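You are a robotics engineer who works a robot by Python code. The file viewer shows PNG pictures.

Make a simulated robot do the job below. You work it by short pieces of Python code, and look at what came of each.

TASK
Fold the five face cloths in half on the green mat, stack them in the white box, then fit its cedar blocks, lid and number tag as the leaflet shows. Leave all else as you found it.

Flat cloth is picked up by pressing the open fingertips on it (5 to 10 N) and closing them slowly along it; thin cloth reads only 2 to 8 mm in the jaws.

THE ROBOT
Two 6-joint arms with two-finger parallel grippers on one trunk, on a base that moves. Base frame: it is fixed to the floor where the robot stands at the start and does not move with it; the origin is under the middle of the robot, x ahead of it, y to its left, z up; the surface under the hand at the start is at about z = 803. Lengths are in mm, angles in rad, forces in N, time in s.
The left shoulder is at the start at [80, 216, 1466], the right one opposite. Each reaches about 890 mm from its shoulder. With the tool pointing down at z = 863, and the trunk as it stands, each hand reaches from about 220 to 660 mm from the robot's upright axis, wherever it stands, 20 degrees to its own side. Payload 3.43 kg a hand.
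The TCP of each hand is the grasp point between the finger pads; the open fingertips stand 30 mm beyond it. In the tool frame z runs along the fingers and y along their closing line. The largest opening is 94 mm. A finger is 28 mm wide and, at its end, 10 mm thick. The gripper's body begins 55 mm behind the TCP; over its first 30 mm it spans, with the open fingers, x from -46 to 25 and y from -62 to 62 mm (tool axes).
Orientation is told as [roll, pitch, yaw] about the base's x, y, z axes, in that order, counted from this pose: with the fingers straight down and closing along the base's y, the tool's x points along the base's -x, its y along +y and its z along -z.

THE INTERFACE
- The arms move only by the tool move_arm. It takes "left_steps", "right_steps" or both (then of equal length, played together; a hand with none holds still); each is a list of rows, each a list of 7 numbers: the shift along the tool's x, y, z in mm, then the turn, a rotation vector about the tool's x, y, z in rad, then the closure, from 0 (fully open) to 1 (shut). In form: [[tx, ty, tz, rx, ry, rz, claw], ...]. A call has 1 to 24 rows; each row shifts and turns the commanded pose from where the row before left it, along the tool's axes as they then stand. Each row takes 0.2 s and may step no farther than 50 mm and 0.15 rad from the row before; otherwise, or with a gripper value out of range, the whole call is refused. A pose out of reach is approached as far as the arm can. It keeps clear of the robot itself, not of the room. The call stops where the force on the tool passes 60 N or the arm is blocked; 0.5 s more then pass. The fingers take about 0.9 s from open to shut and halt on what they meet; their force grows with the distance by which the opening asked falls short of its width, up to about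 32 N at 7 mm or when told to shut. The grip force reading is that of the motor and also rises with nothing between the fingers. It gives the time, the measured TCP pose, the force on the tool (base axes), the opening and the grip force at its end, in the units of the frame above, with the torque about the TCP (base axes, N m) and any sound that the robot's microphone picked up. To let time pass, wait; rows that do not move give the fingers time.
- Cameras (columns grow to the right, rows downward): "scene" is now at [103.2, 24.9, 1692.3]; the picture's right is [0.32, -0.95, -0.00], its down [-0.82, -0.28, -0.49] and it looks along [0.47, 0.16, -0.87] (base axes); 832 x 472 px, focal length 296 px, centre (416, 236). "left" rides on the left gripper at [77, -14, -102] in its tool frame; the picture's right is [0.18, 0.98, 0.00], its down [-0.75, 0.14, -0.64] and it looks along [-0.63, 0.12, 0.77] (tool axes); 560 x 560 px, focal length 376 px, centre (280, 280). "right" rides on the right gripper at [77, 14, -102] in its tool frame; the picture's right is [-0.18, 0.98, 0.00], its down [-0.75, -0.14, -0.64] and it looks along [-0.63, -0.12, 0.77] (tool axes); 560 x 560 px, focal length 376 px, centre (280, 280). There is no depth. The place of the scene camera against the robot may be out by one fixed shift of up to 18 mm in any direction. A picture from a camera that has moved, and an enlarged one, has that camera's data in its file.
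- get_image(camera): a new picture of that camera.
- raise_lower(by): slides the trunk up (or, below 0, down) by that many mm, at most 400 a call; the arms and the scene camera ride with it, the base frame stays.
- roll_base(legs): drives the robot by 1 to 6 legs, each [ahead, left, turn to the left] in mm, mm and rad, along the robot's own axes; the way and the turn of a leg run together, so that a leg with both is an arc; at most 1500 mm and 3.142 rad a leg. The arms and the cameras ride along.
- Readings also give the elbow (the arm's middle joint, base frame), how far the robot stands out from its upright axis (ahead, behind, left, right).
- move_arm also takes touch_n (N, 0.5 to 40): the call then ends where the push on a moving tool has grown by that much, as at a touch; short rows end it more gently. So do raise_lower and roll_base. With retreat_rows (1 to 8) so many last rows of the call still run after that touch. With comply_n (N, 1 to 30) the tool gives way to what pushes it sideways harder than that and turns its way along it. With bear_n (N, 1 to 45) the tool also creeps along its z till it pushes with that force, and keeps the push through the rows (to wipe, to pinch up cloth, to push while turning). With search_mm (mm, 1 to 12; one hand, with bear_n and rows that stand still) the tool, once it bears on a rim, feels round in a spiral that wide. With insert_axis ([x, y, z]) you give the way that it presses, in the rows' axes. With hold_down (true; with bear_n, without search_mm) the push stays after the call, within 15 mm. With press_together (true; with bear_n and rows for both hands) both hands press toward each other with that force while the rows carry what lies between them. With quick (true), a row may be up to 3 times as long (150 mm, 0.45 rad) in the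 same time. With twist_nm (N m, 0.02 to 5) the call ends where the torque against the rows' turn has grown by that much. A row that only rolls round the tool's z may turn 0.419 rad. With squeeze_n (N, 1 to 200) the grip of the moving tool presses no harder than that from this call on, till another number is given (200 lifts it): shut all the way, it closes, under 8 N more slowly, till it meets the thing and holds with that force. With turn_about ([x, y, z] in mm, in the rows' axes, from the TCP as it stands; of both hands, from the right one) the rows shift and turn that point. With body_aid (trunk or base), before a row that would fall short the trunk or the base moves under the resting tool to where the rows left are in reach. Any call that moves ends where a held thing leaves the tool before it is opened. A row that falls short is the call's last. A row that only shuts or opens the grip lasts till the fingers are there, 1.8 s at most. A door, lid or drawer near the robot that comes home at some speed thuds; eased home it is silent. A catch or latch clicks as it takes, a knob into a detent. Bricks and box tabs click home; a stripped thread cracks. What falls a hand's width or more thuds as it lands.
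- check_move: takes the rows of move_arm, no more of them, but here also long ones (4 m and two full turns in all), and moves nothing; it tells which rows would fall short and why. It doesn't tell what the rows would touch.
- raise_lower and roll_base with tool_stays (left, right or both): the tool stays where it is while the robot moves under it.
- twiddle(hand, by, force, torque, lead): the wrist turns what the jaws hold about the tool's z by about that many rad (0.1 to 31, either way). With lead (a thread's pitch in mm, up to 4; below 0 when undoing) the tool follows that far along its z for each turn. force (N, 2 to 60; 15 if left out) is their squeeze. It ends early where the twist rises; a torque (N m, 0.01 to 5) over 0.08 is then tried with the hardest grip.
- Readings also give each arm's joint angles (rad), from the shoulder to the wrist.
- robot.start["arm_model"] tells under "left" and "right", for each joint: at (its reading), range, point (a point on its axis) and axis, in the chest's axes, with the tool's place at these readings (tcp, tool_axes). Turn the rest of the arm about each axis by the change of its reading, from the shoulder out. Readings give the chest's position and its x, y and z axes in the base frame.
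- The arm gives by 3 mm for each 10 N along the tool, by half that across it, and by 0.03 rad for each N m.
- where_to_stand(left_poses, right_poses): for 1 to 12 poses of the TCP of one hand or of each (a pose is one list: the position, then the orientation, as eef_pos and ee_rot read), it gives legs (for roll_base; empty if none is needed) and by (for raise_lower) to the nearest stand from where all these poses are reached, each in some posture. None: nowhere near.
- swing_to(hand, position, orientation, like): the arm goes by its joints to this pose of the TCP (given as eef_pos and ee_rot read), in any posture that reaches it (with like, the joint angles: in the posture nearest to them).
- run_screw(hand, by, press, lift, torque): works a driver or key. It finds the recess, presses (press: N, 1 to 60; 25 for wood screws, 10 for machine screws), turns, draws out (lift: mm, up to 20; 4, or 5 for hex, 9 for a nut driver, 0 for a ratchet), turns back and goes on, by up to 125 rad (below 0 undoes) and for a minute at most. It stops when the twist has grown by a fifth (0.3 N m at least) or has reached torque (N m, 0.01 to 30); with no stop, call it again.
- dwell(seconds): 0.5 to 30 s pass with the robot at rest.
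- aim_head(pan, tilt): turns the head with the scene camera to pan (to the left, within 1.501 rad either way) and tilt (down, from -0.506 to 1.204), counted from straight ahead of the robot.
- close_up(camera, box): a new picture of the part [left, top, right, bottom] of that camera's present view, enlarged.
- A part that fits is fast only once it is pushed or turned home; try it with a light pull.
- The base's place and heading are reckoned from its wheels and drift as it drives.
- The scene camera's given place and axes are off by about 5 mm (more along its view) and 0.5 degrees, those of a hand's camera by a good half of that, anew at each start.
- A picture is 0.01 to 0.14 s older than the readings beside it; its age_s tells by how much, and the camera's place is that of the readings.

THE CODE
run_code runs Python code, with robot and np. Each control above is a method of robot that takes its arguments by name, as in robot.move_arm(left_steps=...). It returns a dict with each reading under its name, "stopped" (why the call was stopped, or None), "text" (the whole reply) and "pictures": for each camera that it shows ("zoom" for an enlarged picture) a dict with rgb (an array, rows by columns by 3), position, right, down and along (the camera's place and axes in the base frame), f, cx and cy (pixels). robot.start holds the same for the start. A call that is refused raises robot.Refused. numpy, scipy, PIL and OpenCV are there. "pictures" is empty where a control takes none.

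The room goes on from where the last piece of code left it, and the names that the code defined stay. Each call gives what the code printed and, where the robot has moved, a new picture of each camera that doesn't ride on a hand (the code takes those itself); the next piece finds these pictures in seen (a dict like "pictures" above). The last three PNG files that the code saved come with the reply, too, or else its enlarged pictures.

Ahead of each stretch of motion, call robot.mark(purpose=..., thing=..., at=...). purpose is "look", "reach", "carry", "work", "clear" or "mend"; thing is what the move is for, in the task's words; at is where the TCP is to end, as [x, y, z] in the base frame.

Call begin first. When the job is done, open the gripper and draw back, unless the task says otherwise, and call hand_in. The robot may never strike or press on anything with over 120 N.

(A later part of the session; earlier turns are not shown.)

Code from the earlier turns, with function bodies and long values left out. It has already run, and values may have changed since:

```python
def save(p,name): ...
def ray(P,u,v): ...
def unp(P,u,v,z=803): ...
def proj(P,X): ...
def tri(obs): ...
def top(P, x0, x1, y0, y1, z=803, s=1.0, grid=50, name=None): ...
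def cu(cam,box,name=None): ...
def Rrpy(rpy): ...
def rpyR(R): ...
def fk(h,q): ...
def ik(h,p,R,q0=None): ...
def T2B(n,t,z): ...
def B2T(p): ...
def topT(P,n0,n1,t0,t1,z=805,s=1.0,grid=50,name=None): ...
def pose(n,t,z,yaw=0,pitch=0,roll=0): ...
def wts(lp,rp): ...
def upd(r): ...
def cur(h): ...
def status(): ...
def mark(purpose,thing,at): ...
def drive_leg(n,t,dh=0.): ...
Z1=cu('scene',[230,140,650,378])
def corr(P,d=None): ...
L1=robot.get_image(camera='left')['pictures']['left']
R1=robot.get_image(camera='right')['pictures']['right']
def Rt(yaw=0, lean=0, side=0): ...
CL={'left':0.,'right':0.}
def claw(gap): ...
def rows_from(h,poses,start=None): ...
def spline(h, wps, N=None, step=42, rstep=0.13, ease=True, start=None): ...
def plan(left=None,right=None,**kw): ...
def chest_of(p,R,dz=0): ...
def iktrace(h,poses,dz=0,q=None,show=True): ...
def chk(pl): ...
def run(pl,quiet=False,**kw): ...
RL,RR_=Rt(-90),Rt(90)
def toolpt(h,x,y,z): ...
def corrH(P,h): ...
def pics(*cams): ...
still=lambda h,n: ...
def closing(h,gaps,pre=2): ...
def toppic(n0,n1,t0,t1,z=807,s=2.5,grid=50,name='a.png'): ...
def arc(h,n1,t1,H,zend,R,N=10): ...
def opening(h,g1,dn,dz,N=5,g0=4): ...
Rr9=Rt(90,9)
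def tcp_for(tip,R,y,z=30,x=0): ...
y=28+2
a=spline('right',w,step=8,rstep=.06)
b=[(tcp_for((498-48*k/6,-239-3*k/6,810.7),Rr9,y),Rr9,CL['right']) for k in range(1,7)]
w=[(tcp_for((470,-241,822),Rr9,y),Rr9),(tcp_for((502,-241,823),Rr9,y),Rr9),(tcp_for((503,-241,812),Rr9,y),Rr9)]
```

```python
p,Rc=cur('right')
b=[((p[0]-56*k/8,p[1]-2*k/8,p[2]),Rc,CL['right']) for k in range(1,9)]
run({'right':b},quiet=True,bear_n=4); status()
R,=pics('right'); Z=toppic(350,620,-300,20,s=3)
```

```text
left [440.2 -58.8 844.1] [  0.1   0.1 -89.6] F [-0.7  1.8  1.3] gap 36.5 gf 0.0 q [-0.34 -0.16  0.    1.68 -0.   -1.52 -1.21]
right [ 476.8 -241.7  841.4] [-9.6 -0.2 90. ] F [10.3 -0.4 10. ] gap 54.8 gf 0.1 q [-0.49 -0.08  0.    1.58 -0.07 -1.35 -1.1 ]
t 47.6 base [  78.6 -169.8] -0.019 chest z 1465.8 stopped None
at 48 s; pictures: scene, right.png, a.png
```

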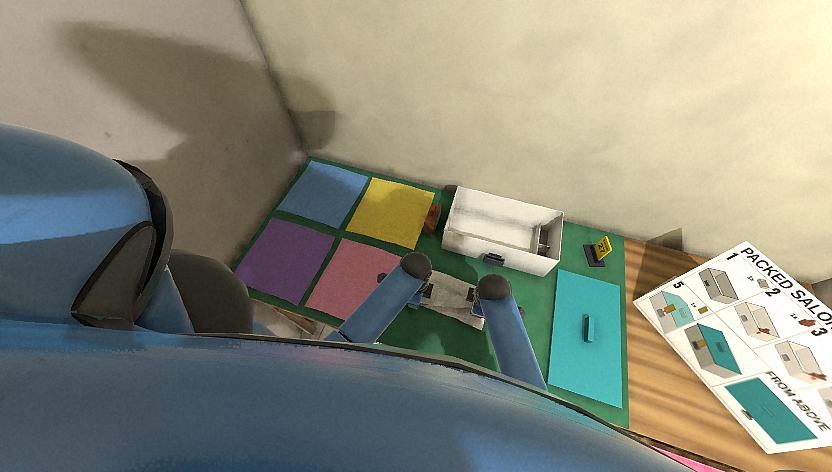

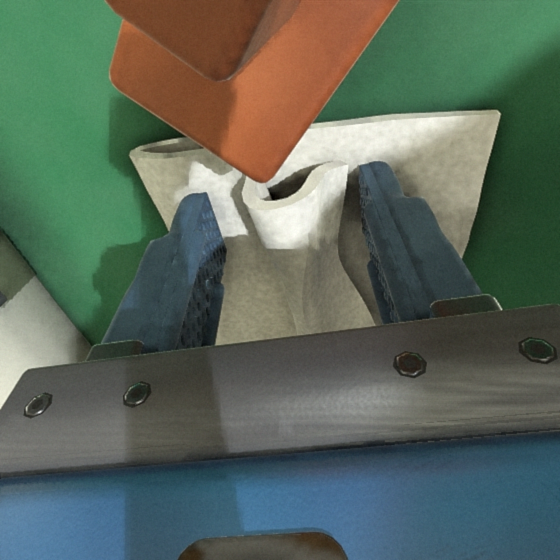

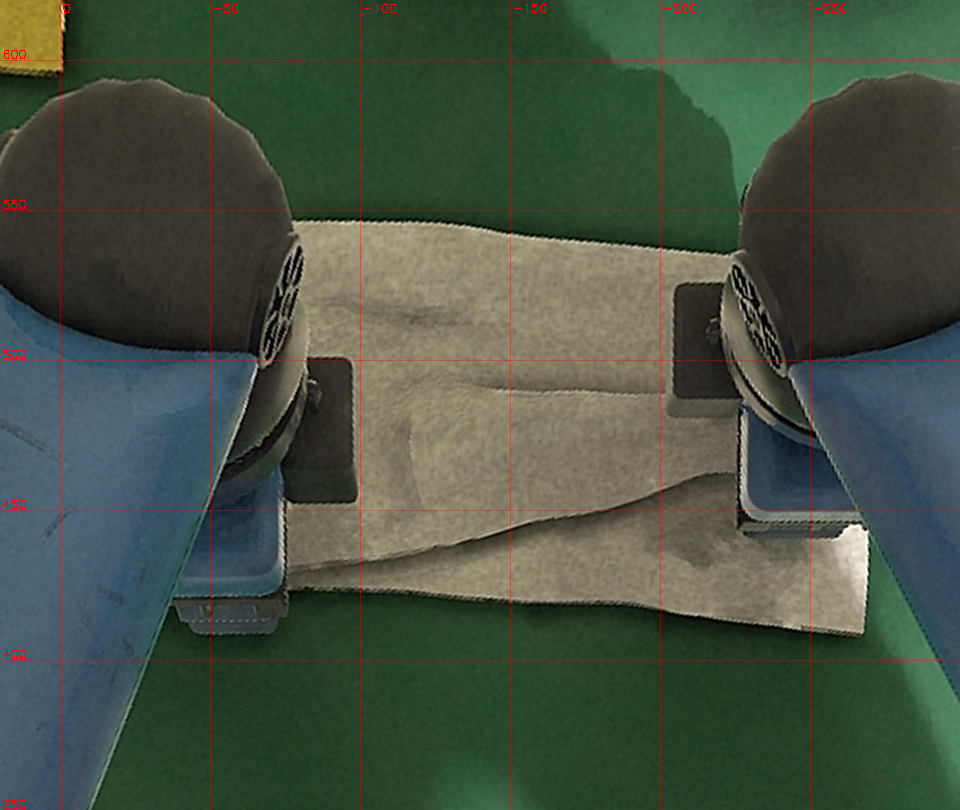

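```python
Rl7,Rr7=Rt(-90,-7),Rt(90,-7)
mark('reach','white face cloth',(530,-66,845))
G=48
pl=plan(left=[((448,-60,868),RL),((531,-66,872),Rl7,claw(G))],right=[((478,-240,872),Rt(90,6)),((520,-226,872),Rr7,claw(G))],step=25,rstep=.07)
run(pl,quiet=True); status()
L,R=pics('left','right'); Z=toppic(350,620,-300,20,s=3,z=810)
```

```text
left [531.2 -66.  871.9] [ -7.2   0.  -90. ] F [-1.6  0.7 -0.9] gap 46.4 gf 0.0 q [-0.25  0.15  0.    1.42  0.04 -1.69 -1.3 ]
right [ 516.9 -227.2  868.2] [ 7.3  0.  90.2] F [ 1.4  0.6 -0.5] gap 49.3 gf 0.1 q [-0.41  0.19  0.    1.36  0.05 -1.66 -1.18]
t 49.4 base [  78.6 -169.8] -0.019 chest z 1465.7 stopped None
at 49 s; pictures: scene, left.png, right.png, a.png
```

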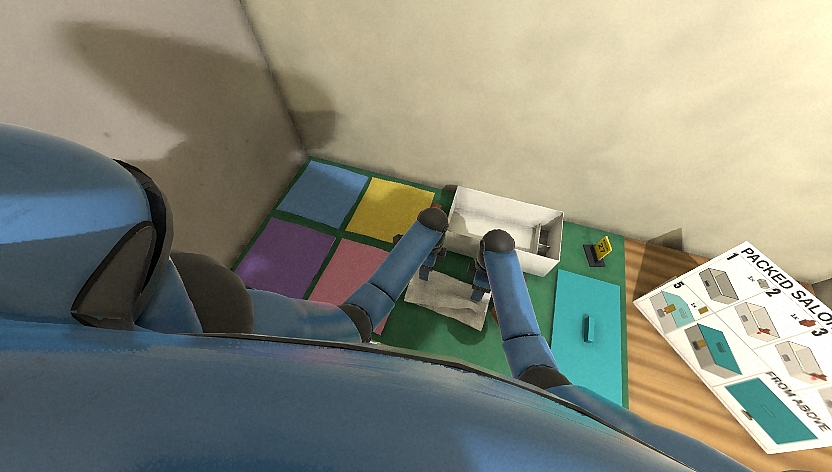

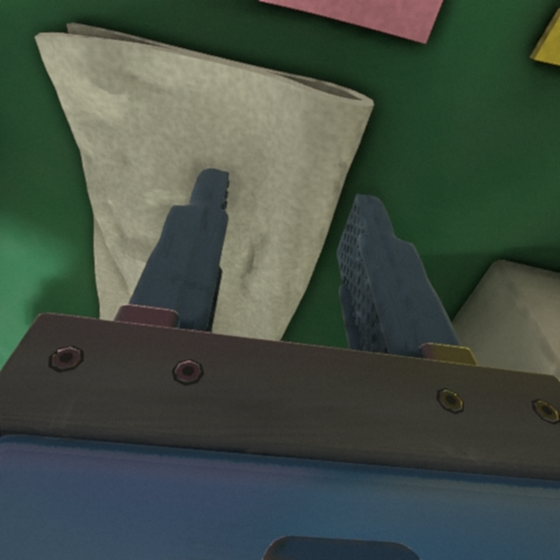

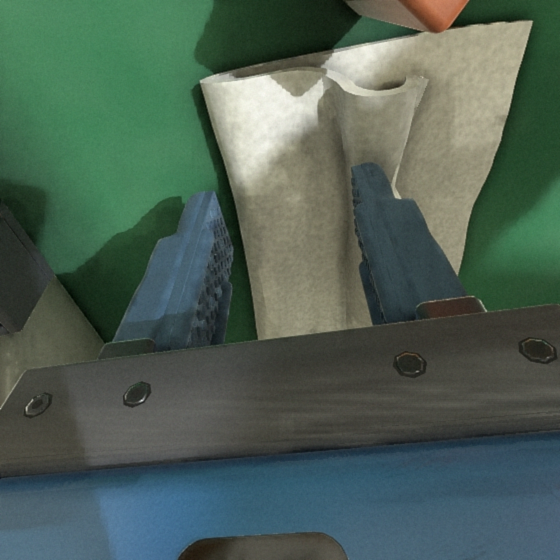

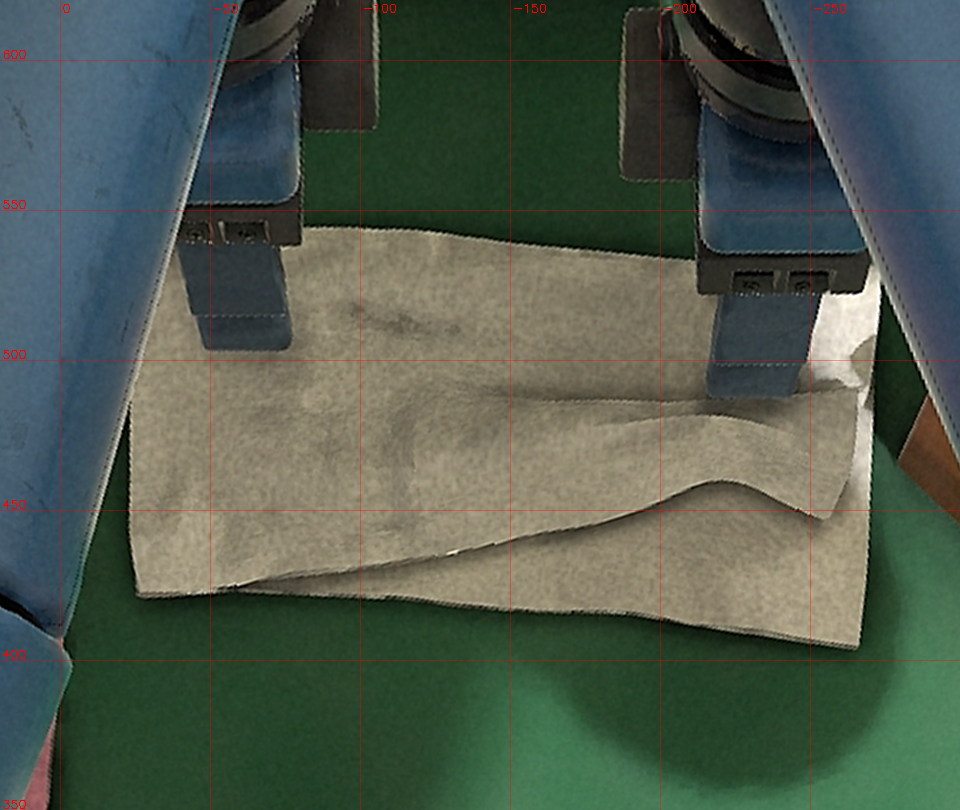

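```python
for u,v in [(374,102),(345,180),(320,262),(283,341)]: print('L',B2T(unp(L,u,v,809)))
for u,v in [(201,82),(225,165),(245,255),(257,338)]: print('R',B2T(unp(R,u,v,809)))
print(Rl7[:,1],Rr7[:,1])
```

```text
L [551.31 -23.79 809.  ]
L [549.62 -58.23 809.  ]
L [ 550.08 -106.19  809.  ]
L [ 542.62 -174.19  809.  ]
R [ 534.4  -276.05  809.  ]
R [ 534.42 -242.73  809.  ]
R [ 537.46 -194.26  809.  ]
R [ 545.33 -131.45  809.  ]
[ 0.99  0.   -0.12] [-0.99  0.    0.12]
at 49 s; pictures: none, as the robot has not moved
```

```python
def farsign(R): return np.sign(R[0,1])     # tool y component along +n
def at_inner(n,t,z,R,g):  # TCP such that the near finger's inner tip is at (n,t,z)
    return tcp_for((n,t,z),R,-farsign(R)*g/2)
Rl6,Rr6=Rt(-90,-6),Rt(90,-6)
G=48
pl=plan(left=[(at_inner(549-42,-66,812.5,Rl6,G),Rl6)],right=[(at_inner(535-42,-226,812.5,Rr6,G),Rr6)],step=12)
run(pl,quiet=True)
r=upd(robot.move_arm(left_steps=still('left',4),right_steps=still('right',4),bear_n=6)); status()
zl=cu('left',[100,60,420,380],'a.png'); zr=cu('right',[140,60,460,380],'b.png')
```

```text
left [533.6 -66.1 836.7] [ -5.9   0.  -90.1] F [0.2 1.2 4.8] gap 46.4 gf 0.1 q [-0.25  0.16  0.    1.29  0.03 -1.55 -1.3 ]
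right [ 521.5 -225.   842. ] [ 6.3  0.  89.5] F [2.3 3.6 5.8] gap 49.1 gf 0.0 q [-0.42  0.21  0.    1.25  0.04 -1.56 -1.17]
t 51.8 base [  78.5 -169.8] -0.019 chest z 1465.8 stopped None
at 52 s; pictures: scene, a.png, b.png
```

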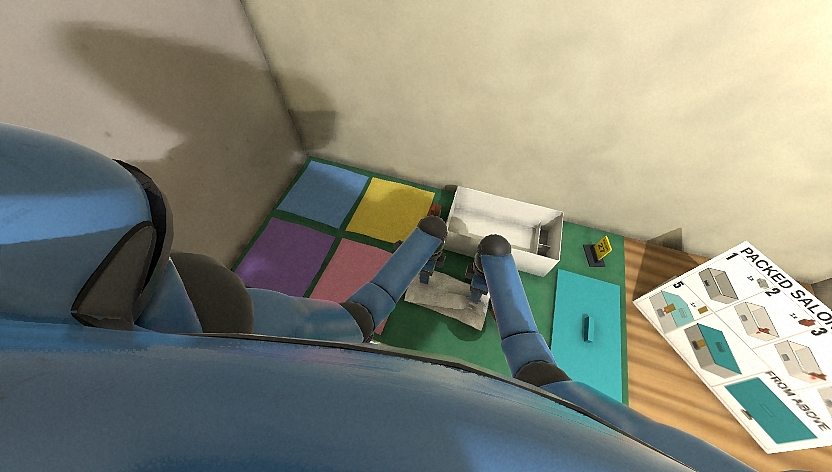

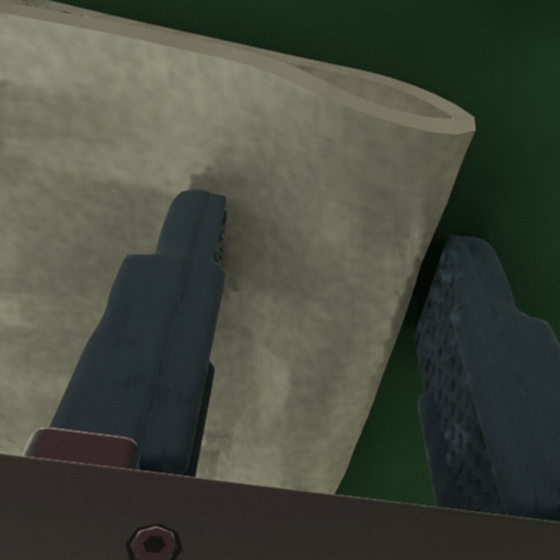

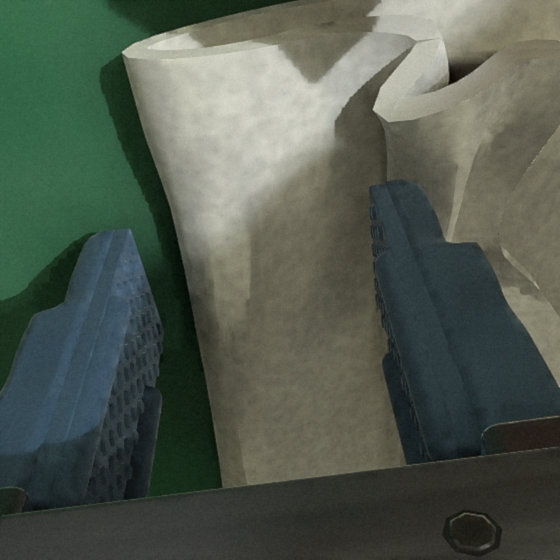

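```python
p,Rc=cur('right'); tip=p+Rc@np.array([0,-farsign(Rc)*24.5,30]); Rr12=Rt(90,-12)
print(tip)
def close_rows(h,g0,step=6,pre=0):
    # close while the hand shifts so that the near finger stays
    _,Rc=cur(h); s=-farsign(Rc); gs=list(np.arange(g0-step,5,-step))+[0,0]
    rows=still(h,pre); prev=g0; shifts=[0]
    for g in gs[:-1]:
        ge=max(g,9); shifts.append((prev-ge)/2); prev=ge
    for g,d in zip(gs,shifts): rows.append([0,float(s*d) if d else 1e-3,0,0,0,0,claw(g)])
    return rows
pre=rows_from('right',[(at_inner(*tip,Rt(90,-9),49),Rt(90,-9),CL['right']),(at_inner(*tip,Rr12,49),Rr12,CL['right'])])
lr=close_rows('left',48,pre=4); rr=pre+close_rows('right',48,pre=2)
print(np.array(lr)[:,[1,6]].T)
r=upd(robot.move_arm(left_steps=lr,right_steps=rr,bear_n=6)); CL.update(left=1.,right=1.); status()
zl=cu('left',[130,60,450,380],'a.png'); zr=cu('right',[120,60,440,380],'b.png')
```

```text
[ 493.85 -224.79  814.87]
[[ 0.    0.    0.    0.    0.   -3.   -3.   -3.   -3.   -3.   -3.   -1.5   0.  ]
 [ 0.49  0.49  0.49  0.49  0.55  0.62  0.68  0.74  0.81  0.87  0.94  1.    1.  ]]
left [516.3 -67.2 840. ] [ -5.4  -0.6 -90.3] F [ 4.7 -0.9  4.1] gap 10.3 gf 29.3 q [-0.26  0.1   0.    1.38  0.04 -1.57 -1.29]
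right [ 506.1 -225.2  841.5] [11.6  0.  90.2] F [7.5 2.4 4.5] gap 7.3 gf 7.8 q [-0.41  0.22  0.    1.22  0.08 -1.63 -1.18]
t 55.3 base [  78.5 -169.8] -0.019 chest z 1465.8 stopped None
at 55 s; pictures: scene, a.png, b.png
```

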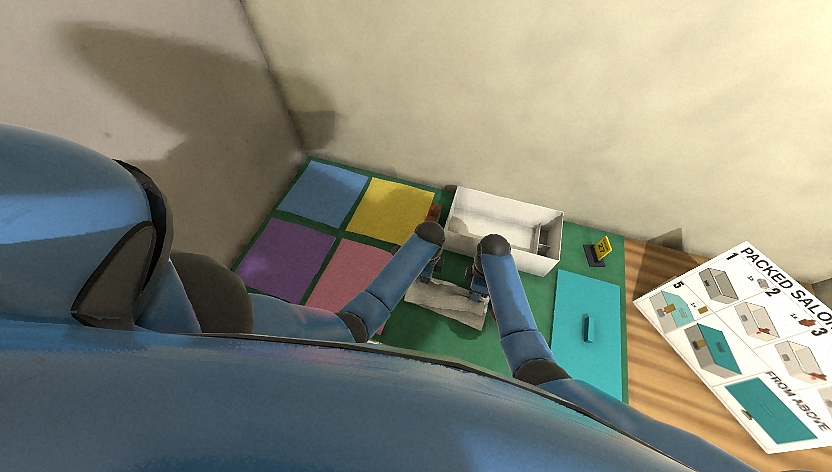

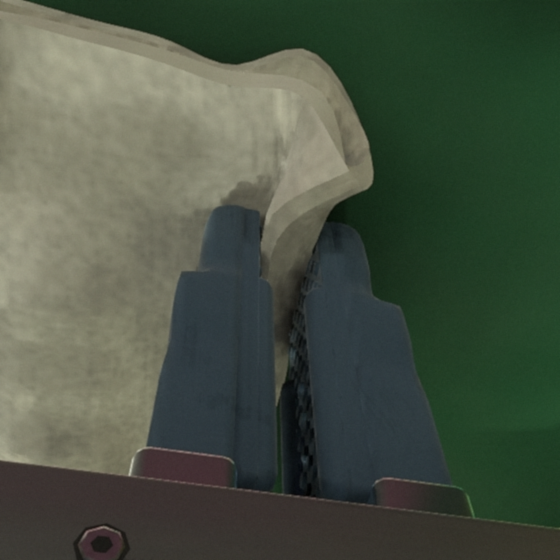

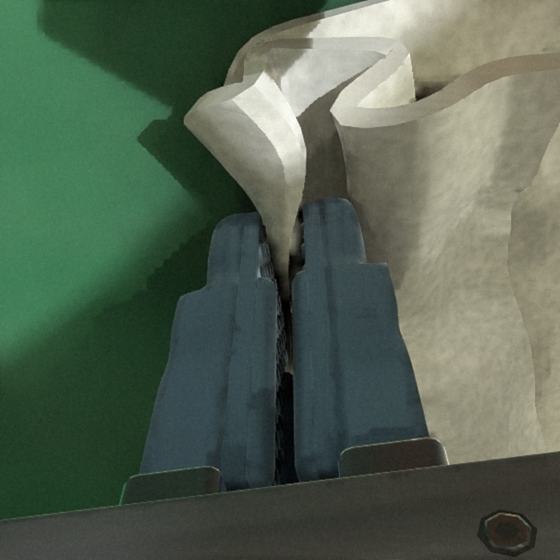

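```python
mark('carry','white face cloth',(740,-148,850))
pl=plan(left=[((508,-68,880),Rt(-90,-2)),((520,-76,990),Rt(-90,5))],right=[((502,-226,880),Rt(90,-6)),((520,-232,990),Rt(90,5))],step=22,rstep=.06)
run(pl,quiet=True); status()
zl=cu('left',[140,0,440,300],'a.png'); zr=cu('right',[140,0,440,300],'b.png'); Z=corr(cu('scene',[385,215,545,305],'c.png'))
```

```text
left [518.  -76.5 986.6] [  4.6   0.5 -89.7] F [-1.6  1.8 -1.3] gap 8.1 gf 22.7 q [-0.32  0.04  0.    1.92 -0.04 -1.89 -1.23]
right [ 517.5 -231.9  988.3] [-4.8  0.2 90.1] F [ 0.9  1.7 -1.1] gap 6.6 gf 6.0 q [-0.44  0.1   0.    1.86 -0.04 -1.88 -1.16]
t 57.4 base [  78.5 -169.8] -0.019 chest z 1465.7 stopped None
at 59 s; pictures: scene, a.png, b.png, c.png
```

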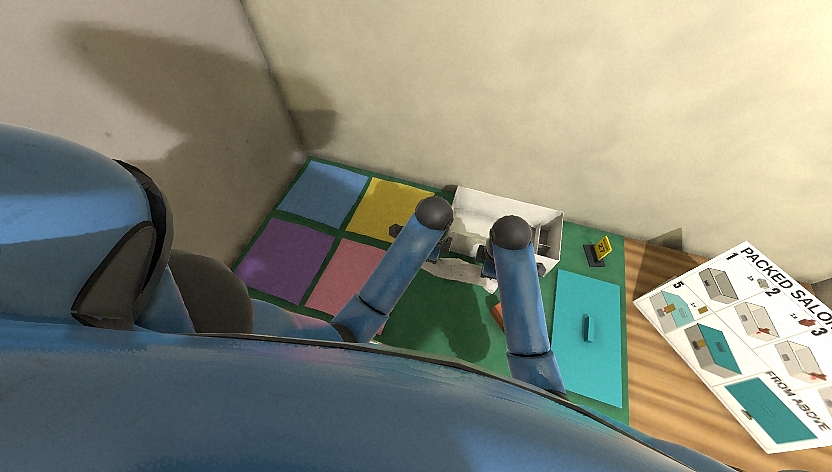

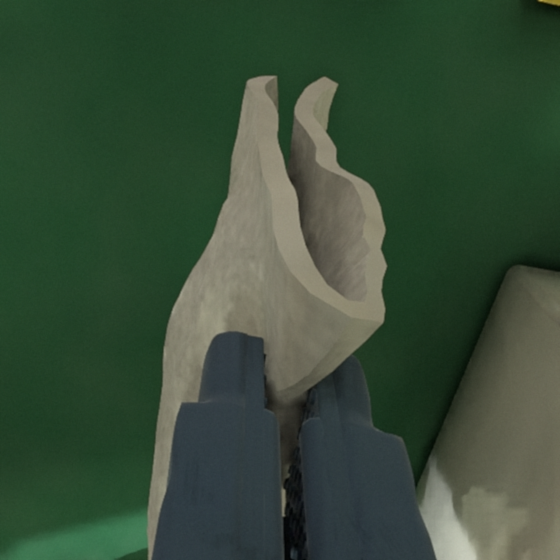

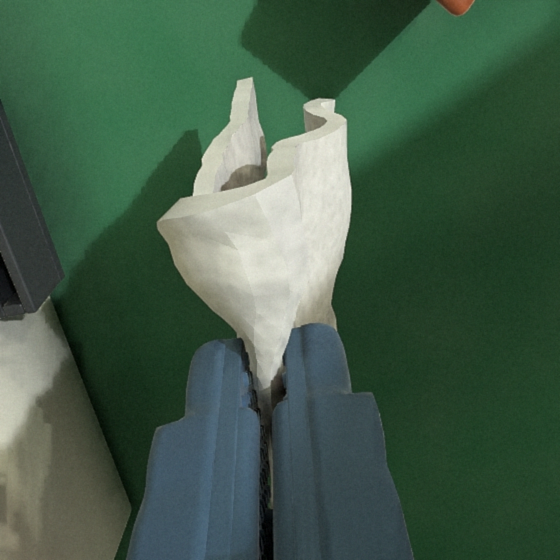

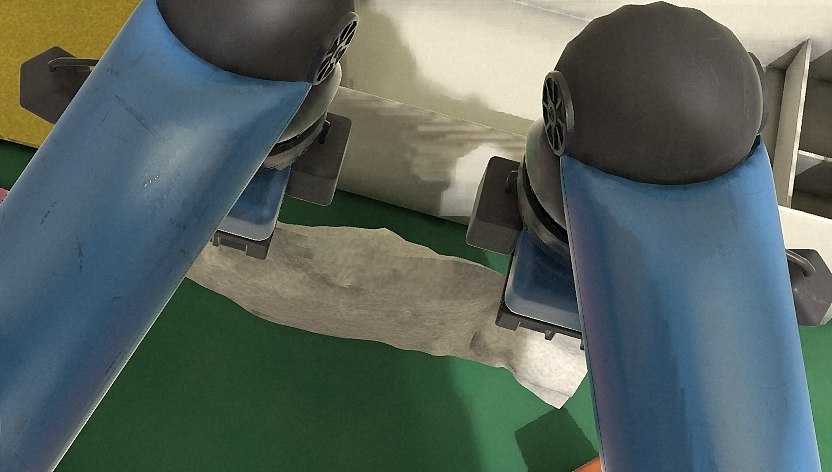

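```python
zl=corrH(zl,'left')
print('box FL bottom',B2T(unp(zl,513,266)))
Zb1=corr(Z1)
topT(Zb1,600,850,-450,-50,z=924,s=3,grid=25,name='a.png')
topT(Zb1,600,850,-450,-50,z=805,s=3,grid=25,name='b.png')
L,R=pics('left','right')
print('R1 box FR bottom',B2T(unp(R1,307,278)),'L1 FL',B2T(unp(L1,183,90)))
```

```text
box FL bottom [639.15 -82.55 803.  ]
R1 box FR bottom [ 631.96 -417.54  803.  ] L1 FL [633.5  -83.91 803.  ]
at 60 s; pictures: b.png, left.png, right.png
```

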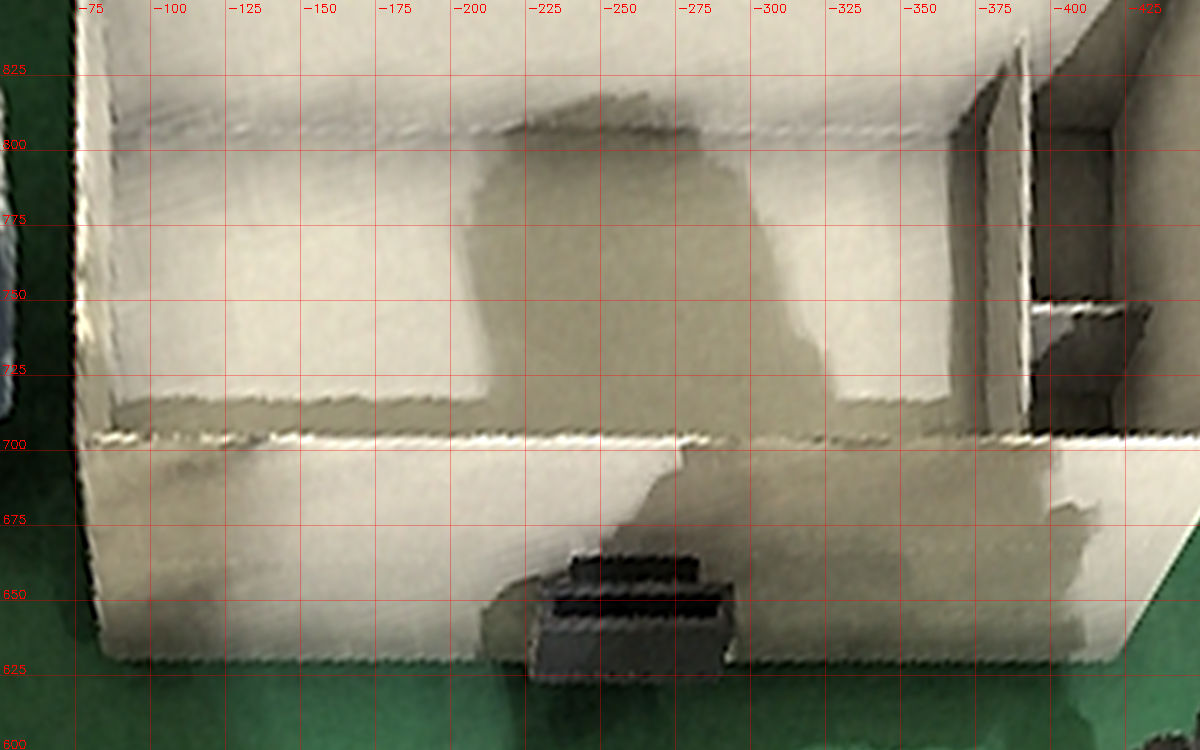

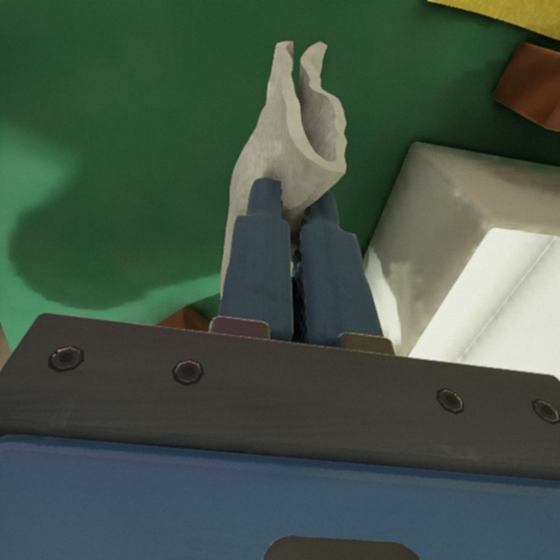

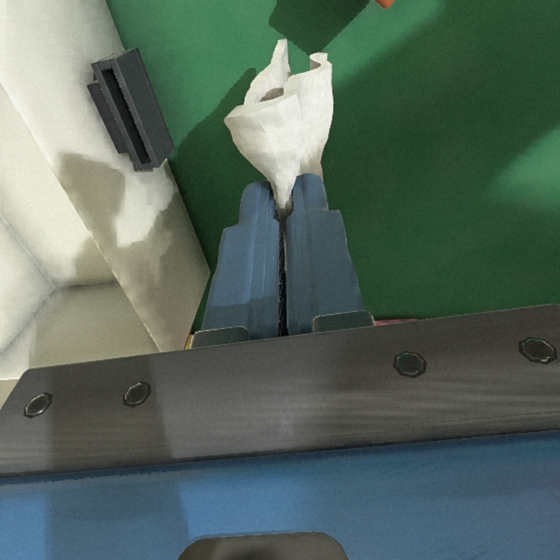

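View /workdir/runs/start0/a.png

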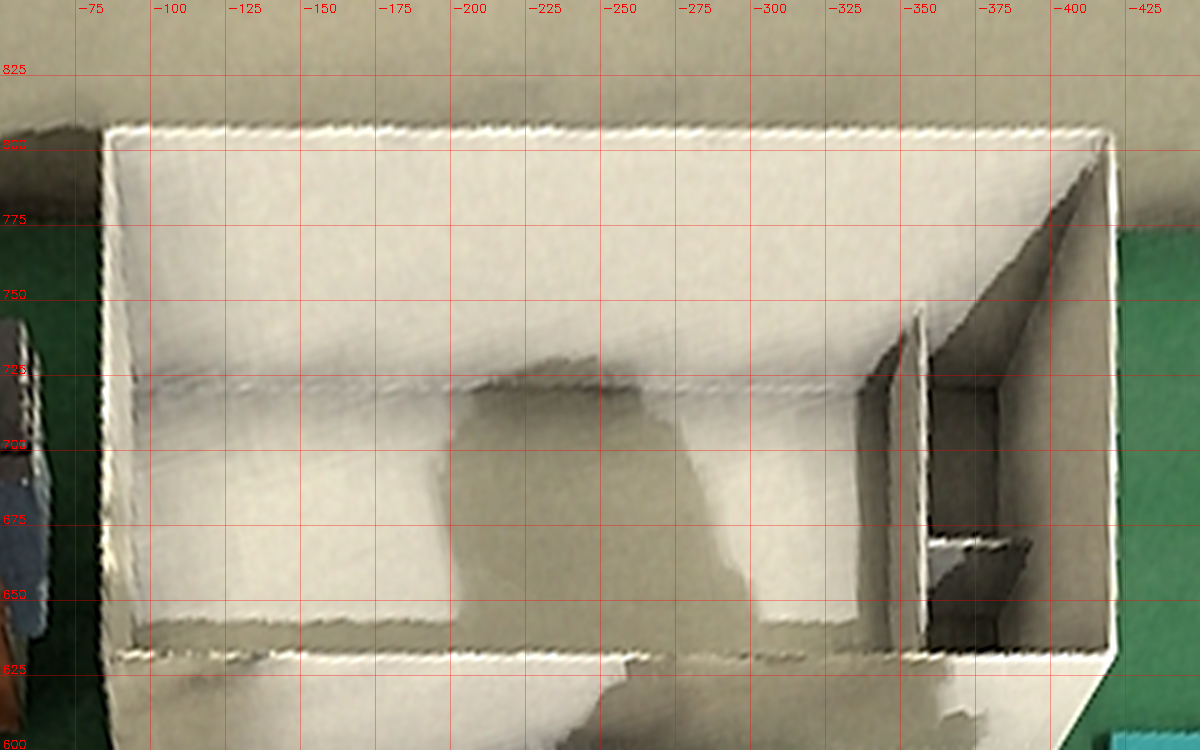

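```python
X,e=tri([(R,326,55),(Z,558,408)]); print(B2T(X),e)
def unp_t(P,u,v,t):
    o,d=ray(P,u,v); o=B2T(o); d=B2T(d); return o+d*(t-o[1])/d[1]
for t in(-24,-30): print(unp_t(L,285,42,t),unp_t(L,320,43,t))
for t in(-278,-284): print(unp_t(R,282,40,t),unp_t(R,322,55,t))
tl,tr=-155.5,-311
for h,t,yw in(('left',tl,-90),('right',tr,90)):
    iktrace(h,[((560,(t+cur(h)[0][1])/2,1075),Rt(yw,10)),((665,t,1092),Rt(yw,6))])
    iktrace(h,[((665,t,962),Rt(yw,6)),((648,t,950),Rt(yw,6)),((757,t,852),Rt(yw,6)),((757,t,930),Rt(yw,6))],dz=-130)
```

```text
[ 501.42 -268.78  868.72] [array([-2.5,  4.6]), array([2.7, 3.6])]
[515.85 -24.   892.3 ] [535.81 -24.   870.08]
[521.66 -30.   842.42] [546.71 -30.   814.52]
[ 523.08 -278.    846.09] [ 501.24 -278.    909.86]
[ 518.19 -284.    893.74] [ 500.64 -284.    944.97]
left [ 560. -116. 1075.] err 5.3 [-0.4   0.21  1.98 -0.08 -2.01 -1.19] elbow [ 265.   -1. 1119.] wrist [ 521. -115. 1273.]
left [ 665. -156. 1092.] err 0.0 [-0.37  0.56  1.51 -0.04 -1.97 -1.2 ] elbow [ 369.  -42. 1178.] wrist [ 643. -156. 1296.]
left [ 665. -156.  962.] err 0.0 [-0.37  0.56  1.51 -0.04 -1.97 -1.2 ] elbow [ 369.  -42. 1048.] wrist [ 643. -156. 1166.]
left [ 648. -156.  950.] err 0.0 [-0.38  0.5   1.56 -0.04 -1.97 -1.18] elbow [ 353.  -38. 1036.] wrist [ 626. -156. 1154.]
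left [ 757. -156.  852.] err 0.0 [-0.31  0.83  0.66 -0.04 -1.39 -1.23] elbow [ 439.  -52. 1119.] wrist [ 735. -156. 1056.]
left [ 757. -156.  930.] err 0.0 [-0.31  0.81  0.95 -0.03 -1.66 -1.24] elbow [ 434.  -51. 1112.] wrist [ 735. -156. 1134.]
right [ 560. -271. 1075.] err 5.3 [-0.33  0.19  2.   -0.06 -2.01 -1.3 ] elbow [ 255. -356. 1117.] wrist [ 521. -272. 1273.]
right [ 665 -311 1092] err 0.1 [-0.18  0.49  1.62 -0.02 -2.01 -1.42] elbow [ 356. -356. 1164.] wrist [ 644. -311. 1296.]
right [ 665 -311  962] err 0.1 [-0.18  0.49  1.62 -0.02 -2.01 -1.42] elbow [ 356. -356. 1034.] wrist [ 644. -311. 1166.]
right [ 648 -311  950] err 0.0 [-0.18  0.44  1.67 -0.02 -2.   -1.42] elbow [ 339. -357. 1023.] wrist [ 627. -311. 1154.]
right [ 757 -311  852] err 0.0 [-0.15  0.73  0.85 -0.01 -1.48 -1.44] elbow [ 420. -352. 1090.] wrist [ 736. -311. 1056.]
right [ 757 -311  930] err 0.0 [-0.15  0.73  1.09 -0.01 -1.72 -1.44] elbow [ 421. -352. 1091.] wrist [ 736. -311. 1134.]
at 60 s; pictures: none, as the robot has not moved
```

```python
pl=plan(left=[((545,-105,1062),Rt(-90,13)),((610,-143,1082),Rt(-90,12)),((668,tl,1082),Rt(-90,9))],right=[((545,-260.5,1062),Rt(90,13)),((610,-298.5,1082),Rt(90,12)),((668,tr,1082),Rt(90,9))],step=28)
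r=chk(pl)
if 'every row' in r['text']:
    run(pl,quiet=True); status(); L,R=pics('left','right')
```

```text
every row is in reach
left [ 667.8 -155.9 1082.8] [  9.1   0.  -90. ] F [-0.1  0.9  0. ] gap 8.1 gf 22.3 q [-0.38  0.53  0.    1.52 -0.06 -1.9  -1.2 ]
right [ 667.4 -311.2 1082. ] [-9.1  0.  90.1] F [ 0.5  1.5 -0.7] gap 6.6 gf 5.6 q [-0.18  0.46  0.    1.63 -0.03 -1.94 -1.43]
t 62.2 base [  78.5 -169.8] -0.019 chest z 1465.8 stopped None
at 63 s; pictures: scene, left.png, right.png
```

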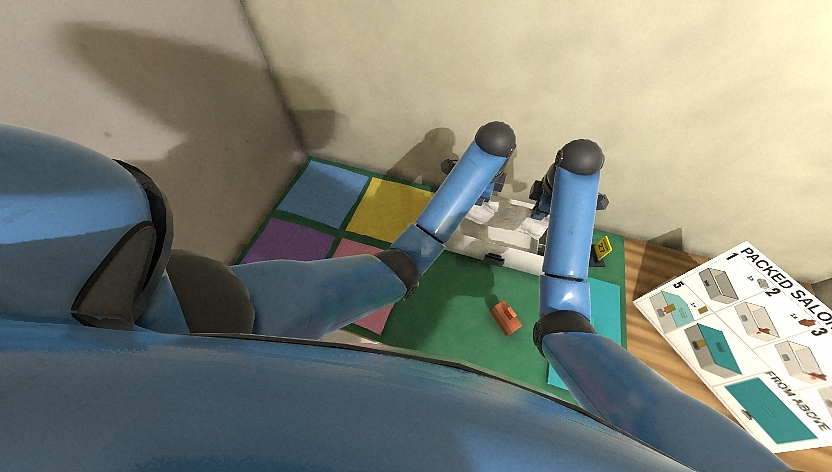

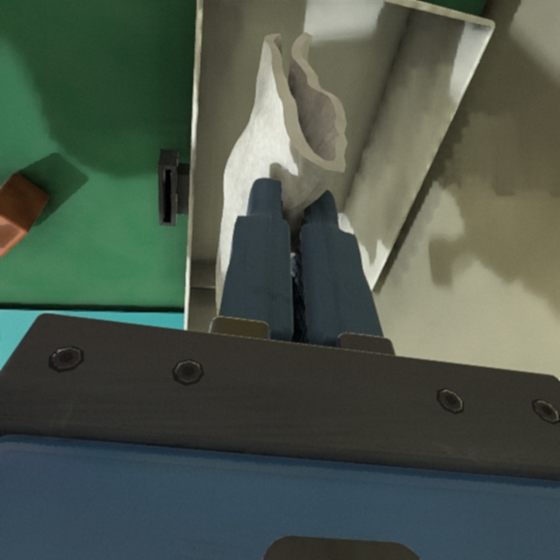

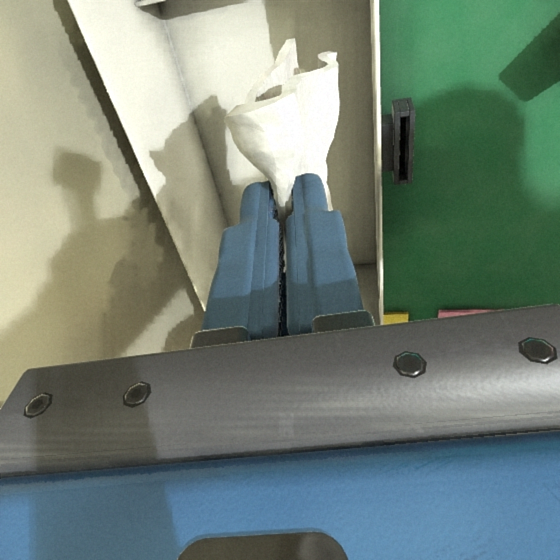

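```python
for P,u,v in[(L,196,20),(L,188,300),(L,492,24),(L,375,290),(R,374,20),(R,381,300),(R,75,10),(R,205,305)]: print(B2T(unp(P,u,v,924)))
r=upd(robot.raise_lower(by=-115)); status()
zl=cu('left',[120,0,420,300],'a.png'); zr=cu('right',[140,0,440,300],'b.png')
```

```text
[ 635.05 -110.66  924.  ]
[ 636.65 -326.18  924.  ]
[813.04 -82.76 924.  ]
[ 817.34 -306.21  924.  ]
[ 635.38 -355.65  924.  ]
[ 634.74 -141.13  924.  ]
[ 809.73 -390.42  924.  ]
[ 808.75 -140.17  924.  ]
left [ 668.2 -155.9  967.4] [  9.1   0.  -90. ] F [0.2 0.7 0.3] gap 8.1 gf 22.4 q [-0.38  0.53  0.    1.52 -0.06 -1.9  -1.2 ]
right [ 669.  -310.8  967.1] [-9.  -0.  90.1] F [ 1.9  0.9 -1.2] gap 6.6 gf 5.5 q [-0.18  0.46  0.    1.63 -0.03 -1.94 -1.43]
t 65.4 base [  78.5 -169.8] -0.019 chest z 1350.9 stopped None
at 67 s; pictures: scene, a.png, b.png
```

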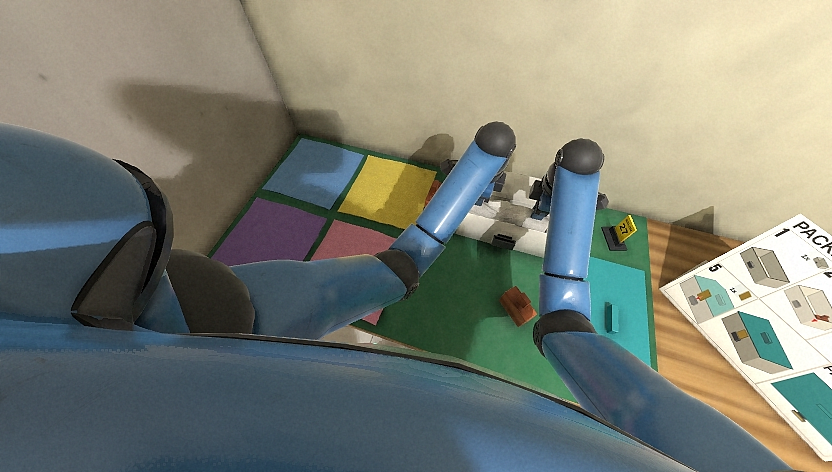

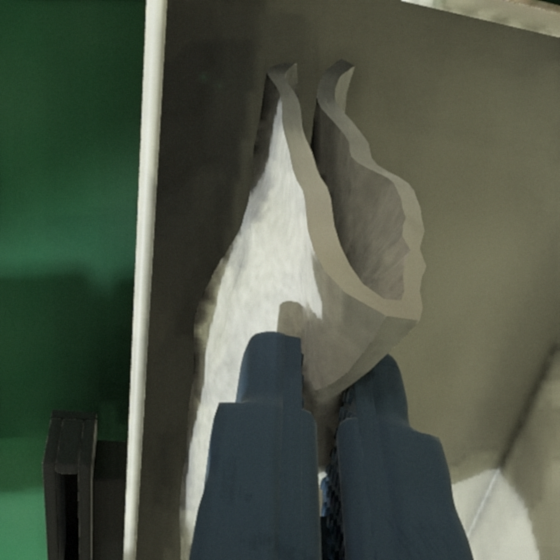

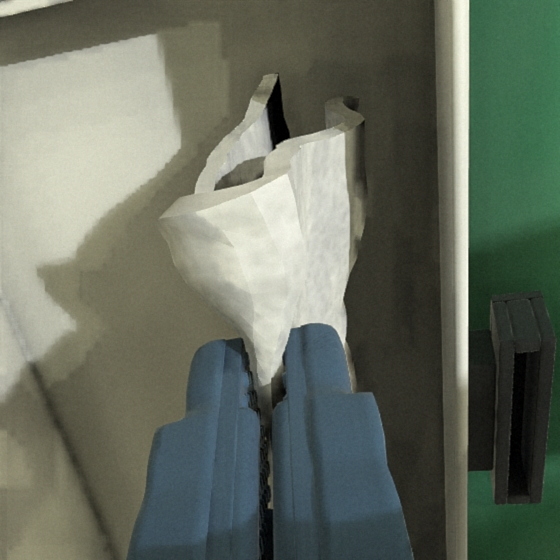

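```python
def tipw(h,n,t,z,lean): 
    R=Rt(-90 if h=='left' else 90,lean); return (tcp_for((n,t,z),R,0),R)
path=[(657,939,9),(690,915,8),(744,846,7)]
a={h:spline(h,[tipw(h,path[0][0],t,path[0][1],path[0][2])],N=3) for h,t in(('left',tl),('right',tr))}
pl={h:a[h]+spline(h,[tipw(h,n,t,z,l) for n,z,l in path[1:]],N=9,start=a[h][-1][:2]) for h,t in(('left',tl),('right',tr))}
r=chk(pl)
if 'every row' in r['text']:
    run(pl,quiet=True); status(); L,R=pics('left','right')
```

```text
every row is in reach
left [ 740.  -155.3  875. ] [  7.   0. -90.] F [-0.2  0.1  0.3] gap 8.1 gf 22.7 q [-0.32  0.72  0.    0.89 -0.04 -1.49 -1.22]
right [ 739.8 -311.2  875. ] [-6.9  0.  90.1] F [ 1.7  1.8 -0.5] gap 6.6 gf 5.7 q [-0.16  0.64  0.    1.03 -0.02 -1.56 -1.44]
t 70.4 base [  78.5 -169.8] -0.019 chest z 1350.9 stopped None
at 70 s; pictures: scene, left.png, right.png
```

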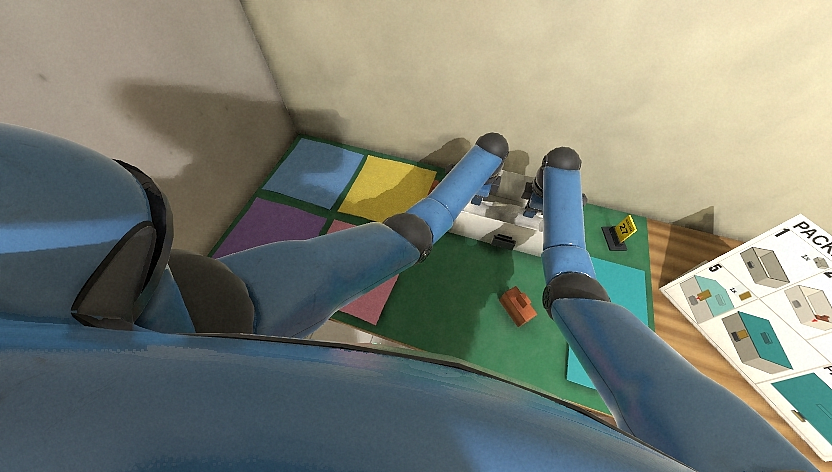

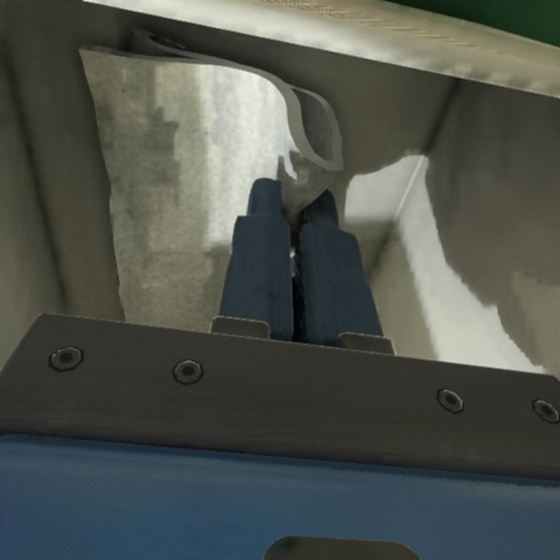

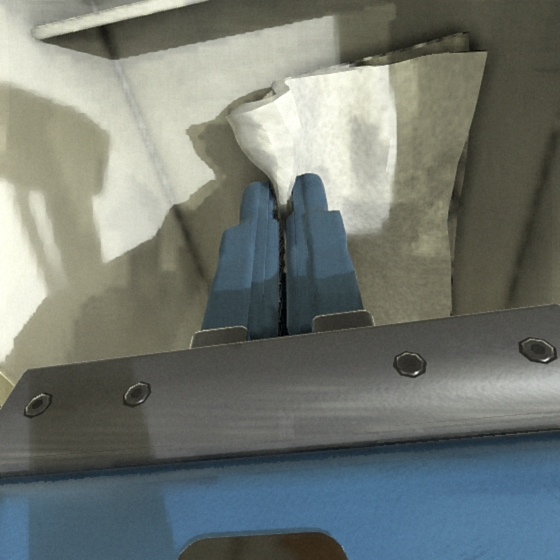

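```python
cu('left',[60,0,360,200],'a.png'); cu('right',[220,0,520,230],'b.png')
for P,u,v,z in[(L,80,47,814),(L,133,30,810),(L,120,315,814),(L,25,150,806),(L,440,120,806),(R,487,52,814),(R,467,34,810),(R,452,310,814),(R,530,230,806),(R,150,150,806)]: print(B2T(unp(P,u,v,z)))
```

```text
[ 665.39 -112.7   814.  ]
[ 682.71 -105.22  810.  ]
[ 667.64 -247.49  814.  ]
[ 635.68 -157.11  806.  ]
[ 814.26 -118.5   806.  ]
[ 668.06 -351.4   814.  ]
[ 674.37 -357.37  810.  ]
[ 667.09 -221.93  814.  ]
[ 634.08 -267.38  806.  ]
[ 811.34 -332.67  806.  ]
at 70 s; pictures: a.png, b.png
```

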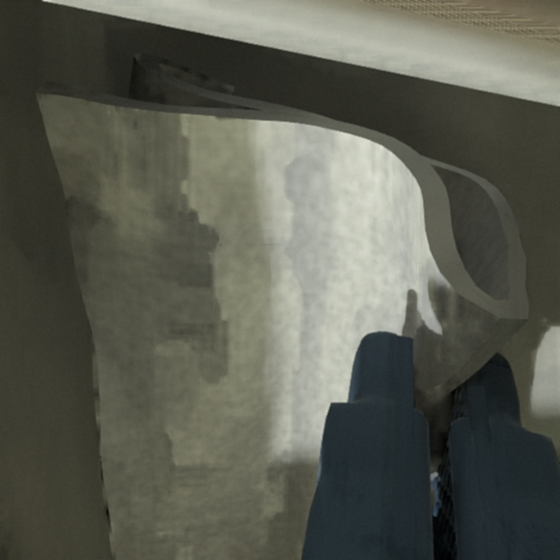

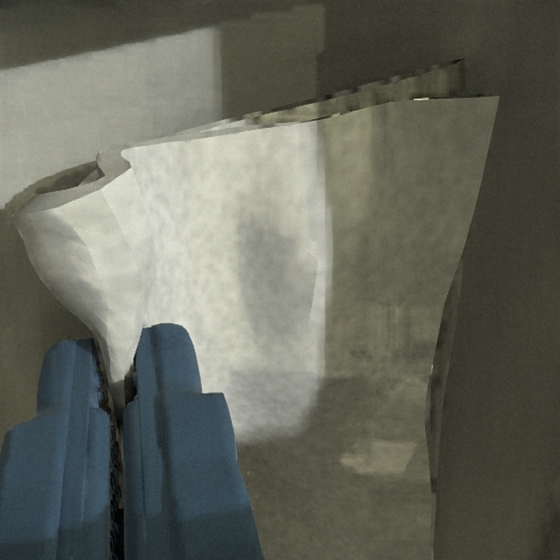

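```python
pl={'left':spline('left',[tipw('left',776,tl,846,11),tipw('left',780,tl,828,17)],N=7),'right':spline('right',[tipw('right',768,tr,843,11),tipw('right',776,tr,828,17)],N=7)}
r=chk(pl)
if 'every row' in r['text']:
    run(pl,quiet=True); status(); L,R=pics('left','right')
```

```text
every row is in reach
left [ 771.5 -156.   857.2] [ 17.1   0.  -90. ] F [-1.3  1.   2.7] gap 7.9 gf 22.3 q [-0.33  0.72  0.    0.8  -0.11 -1.25 -1.2 ]
right [ 766.9 -310.9  856.3] [-17.2   0.2  89.7] F [ 0.9  0.3 -0.2] gap 6.6 gf 5.8 q [-0.16  0.61  0.    1.   -0.05 -1.31 -1.42]
t 72.1 base [  78.5 -169.8] -0.019 chest z 1350.9 stopped None
at 72 s; pictures: scene, left.png, right.png
```

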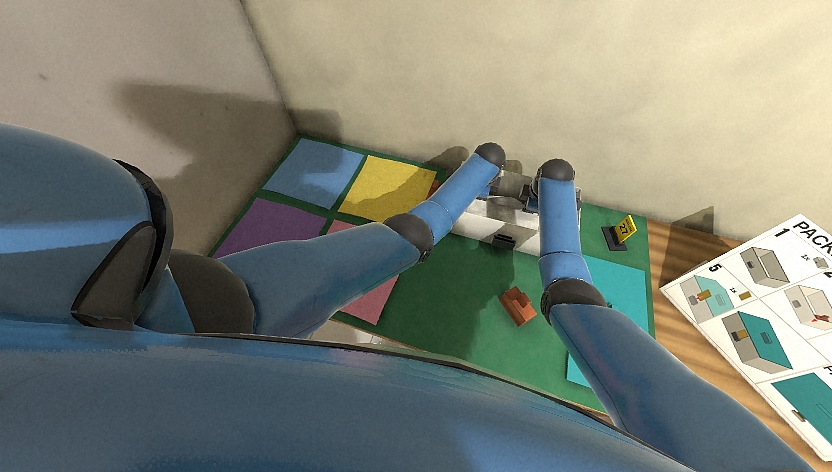

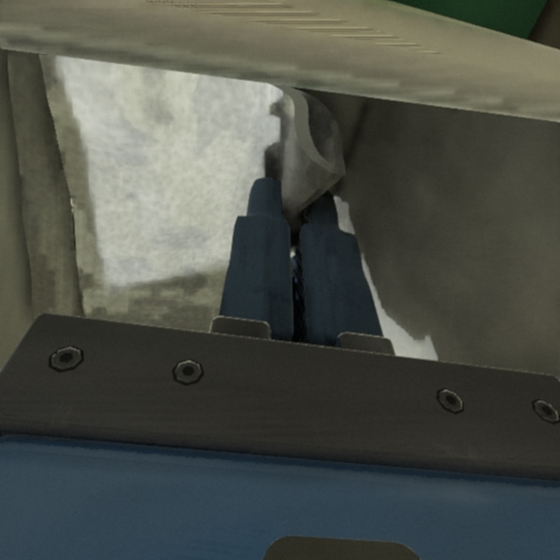

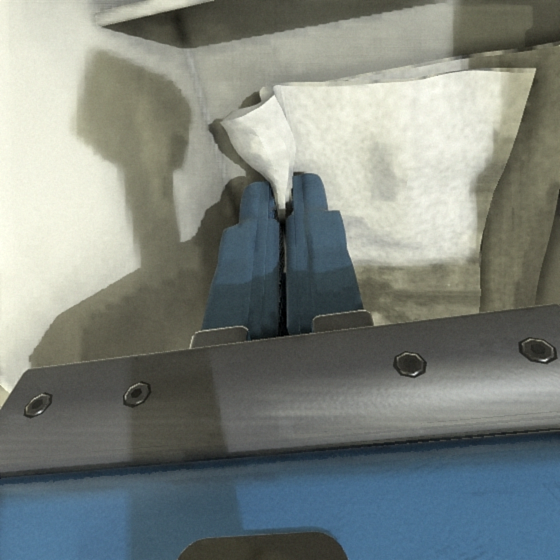

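```python
for P,u,v,z in[(L,42,55,814),(L,82,315,814),(L,8,55,810),(L,32,315,810),(R,535,68,814),(R,482,310,814),(R,538,305,810)]: print(B2T(unp(P,u,v,z)))
mark('clear','white face cloth',(745,tl,990))
pl={h:[(cur(h)[0]+[-1*k,0,0.5*k],cur(h)[1],claw(g)) for k,g in enumerate((14,24,24,24),1)] for h in('left','right')}
run(pl,quiet=True); status()
zl=cu('left',[140,40,440,340],'a.png'); zr=cu('right',[140,40,440,340],'b.png')
```

```text
[ 701.61 -110.39  814.  ]
[ 697.58 -215.77  814.  ]
[ 692.28 -112.44  810.  ]
[ 677.04 -217.36  810.  ]
[ 697.68 -351.91  814.  ]
[ 698.39 -253.92  814.  ]
[ 676.6  -255.38  810.  ]
left [ 767.8 -156.2  858.8] [ 17.1   0.  -90. ] F [-0.1  0.4 -0.7] gap 24.2 gf 0.0 q [-0.33  0.7   0.    0.84 -0.11 -1.27 -1.2 ]
right [ 763.6 -311.2  858.8] [-17.2   0.2  89.7] F [ 2.8  0.5 -1.1] gap 23.8 gf 0.0 q [-0.16  0.6   0.    1.03 -0.05 -1.33 -1.42]
t 73.3 base [  78.5 -169.8] -0.019 chest z 1350.9 stopped None
at 73 s; pictures: scene, a.png, b.png
```

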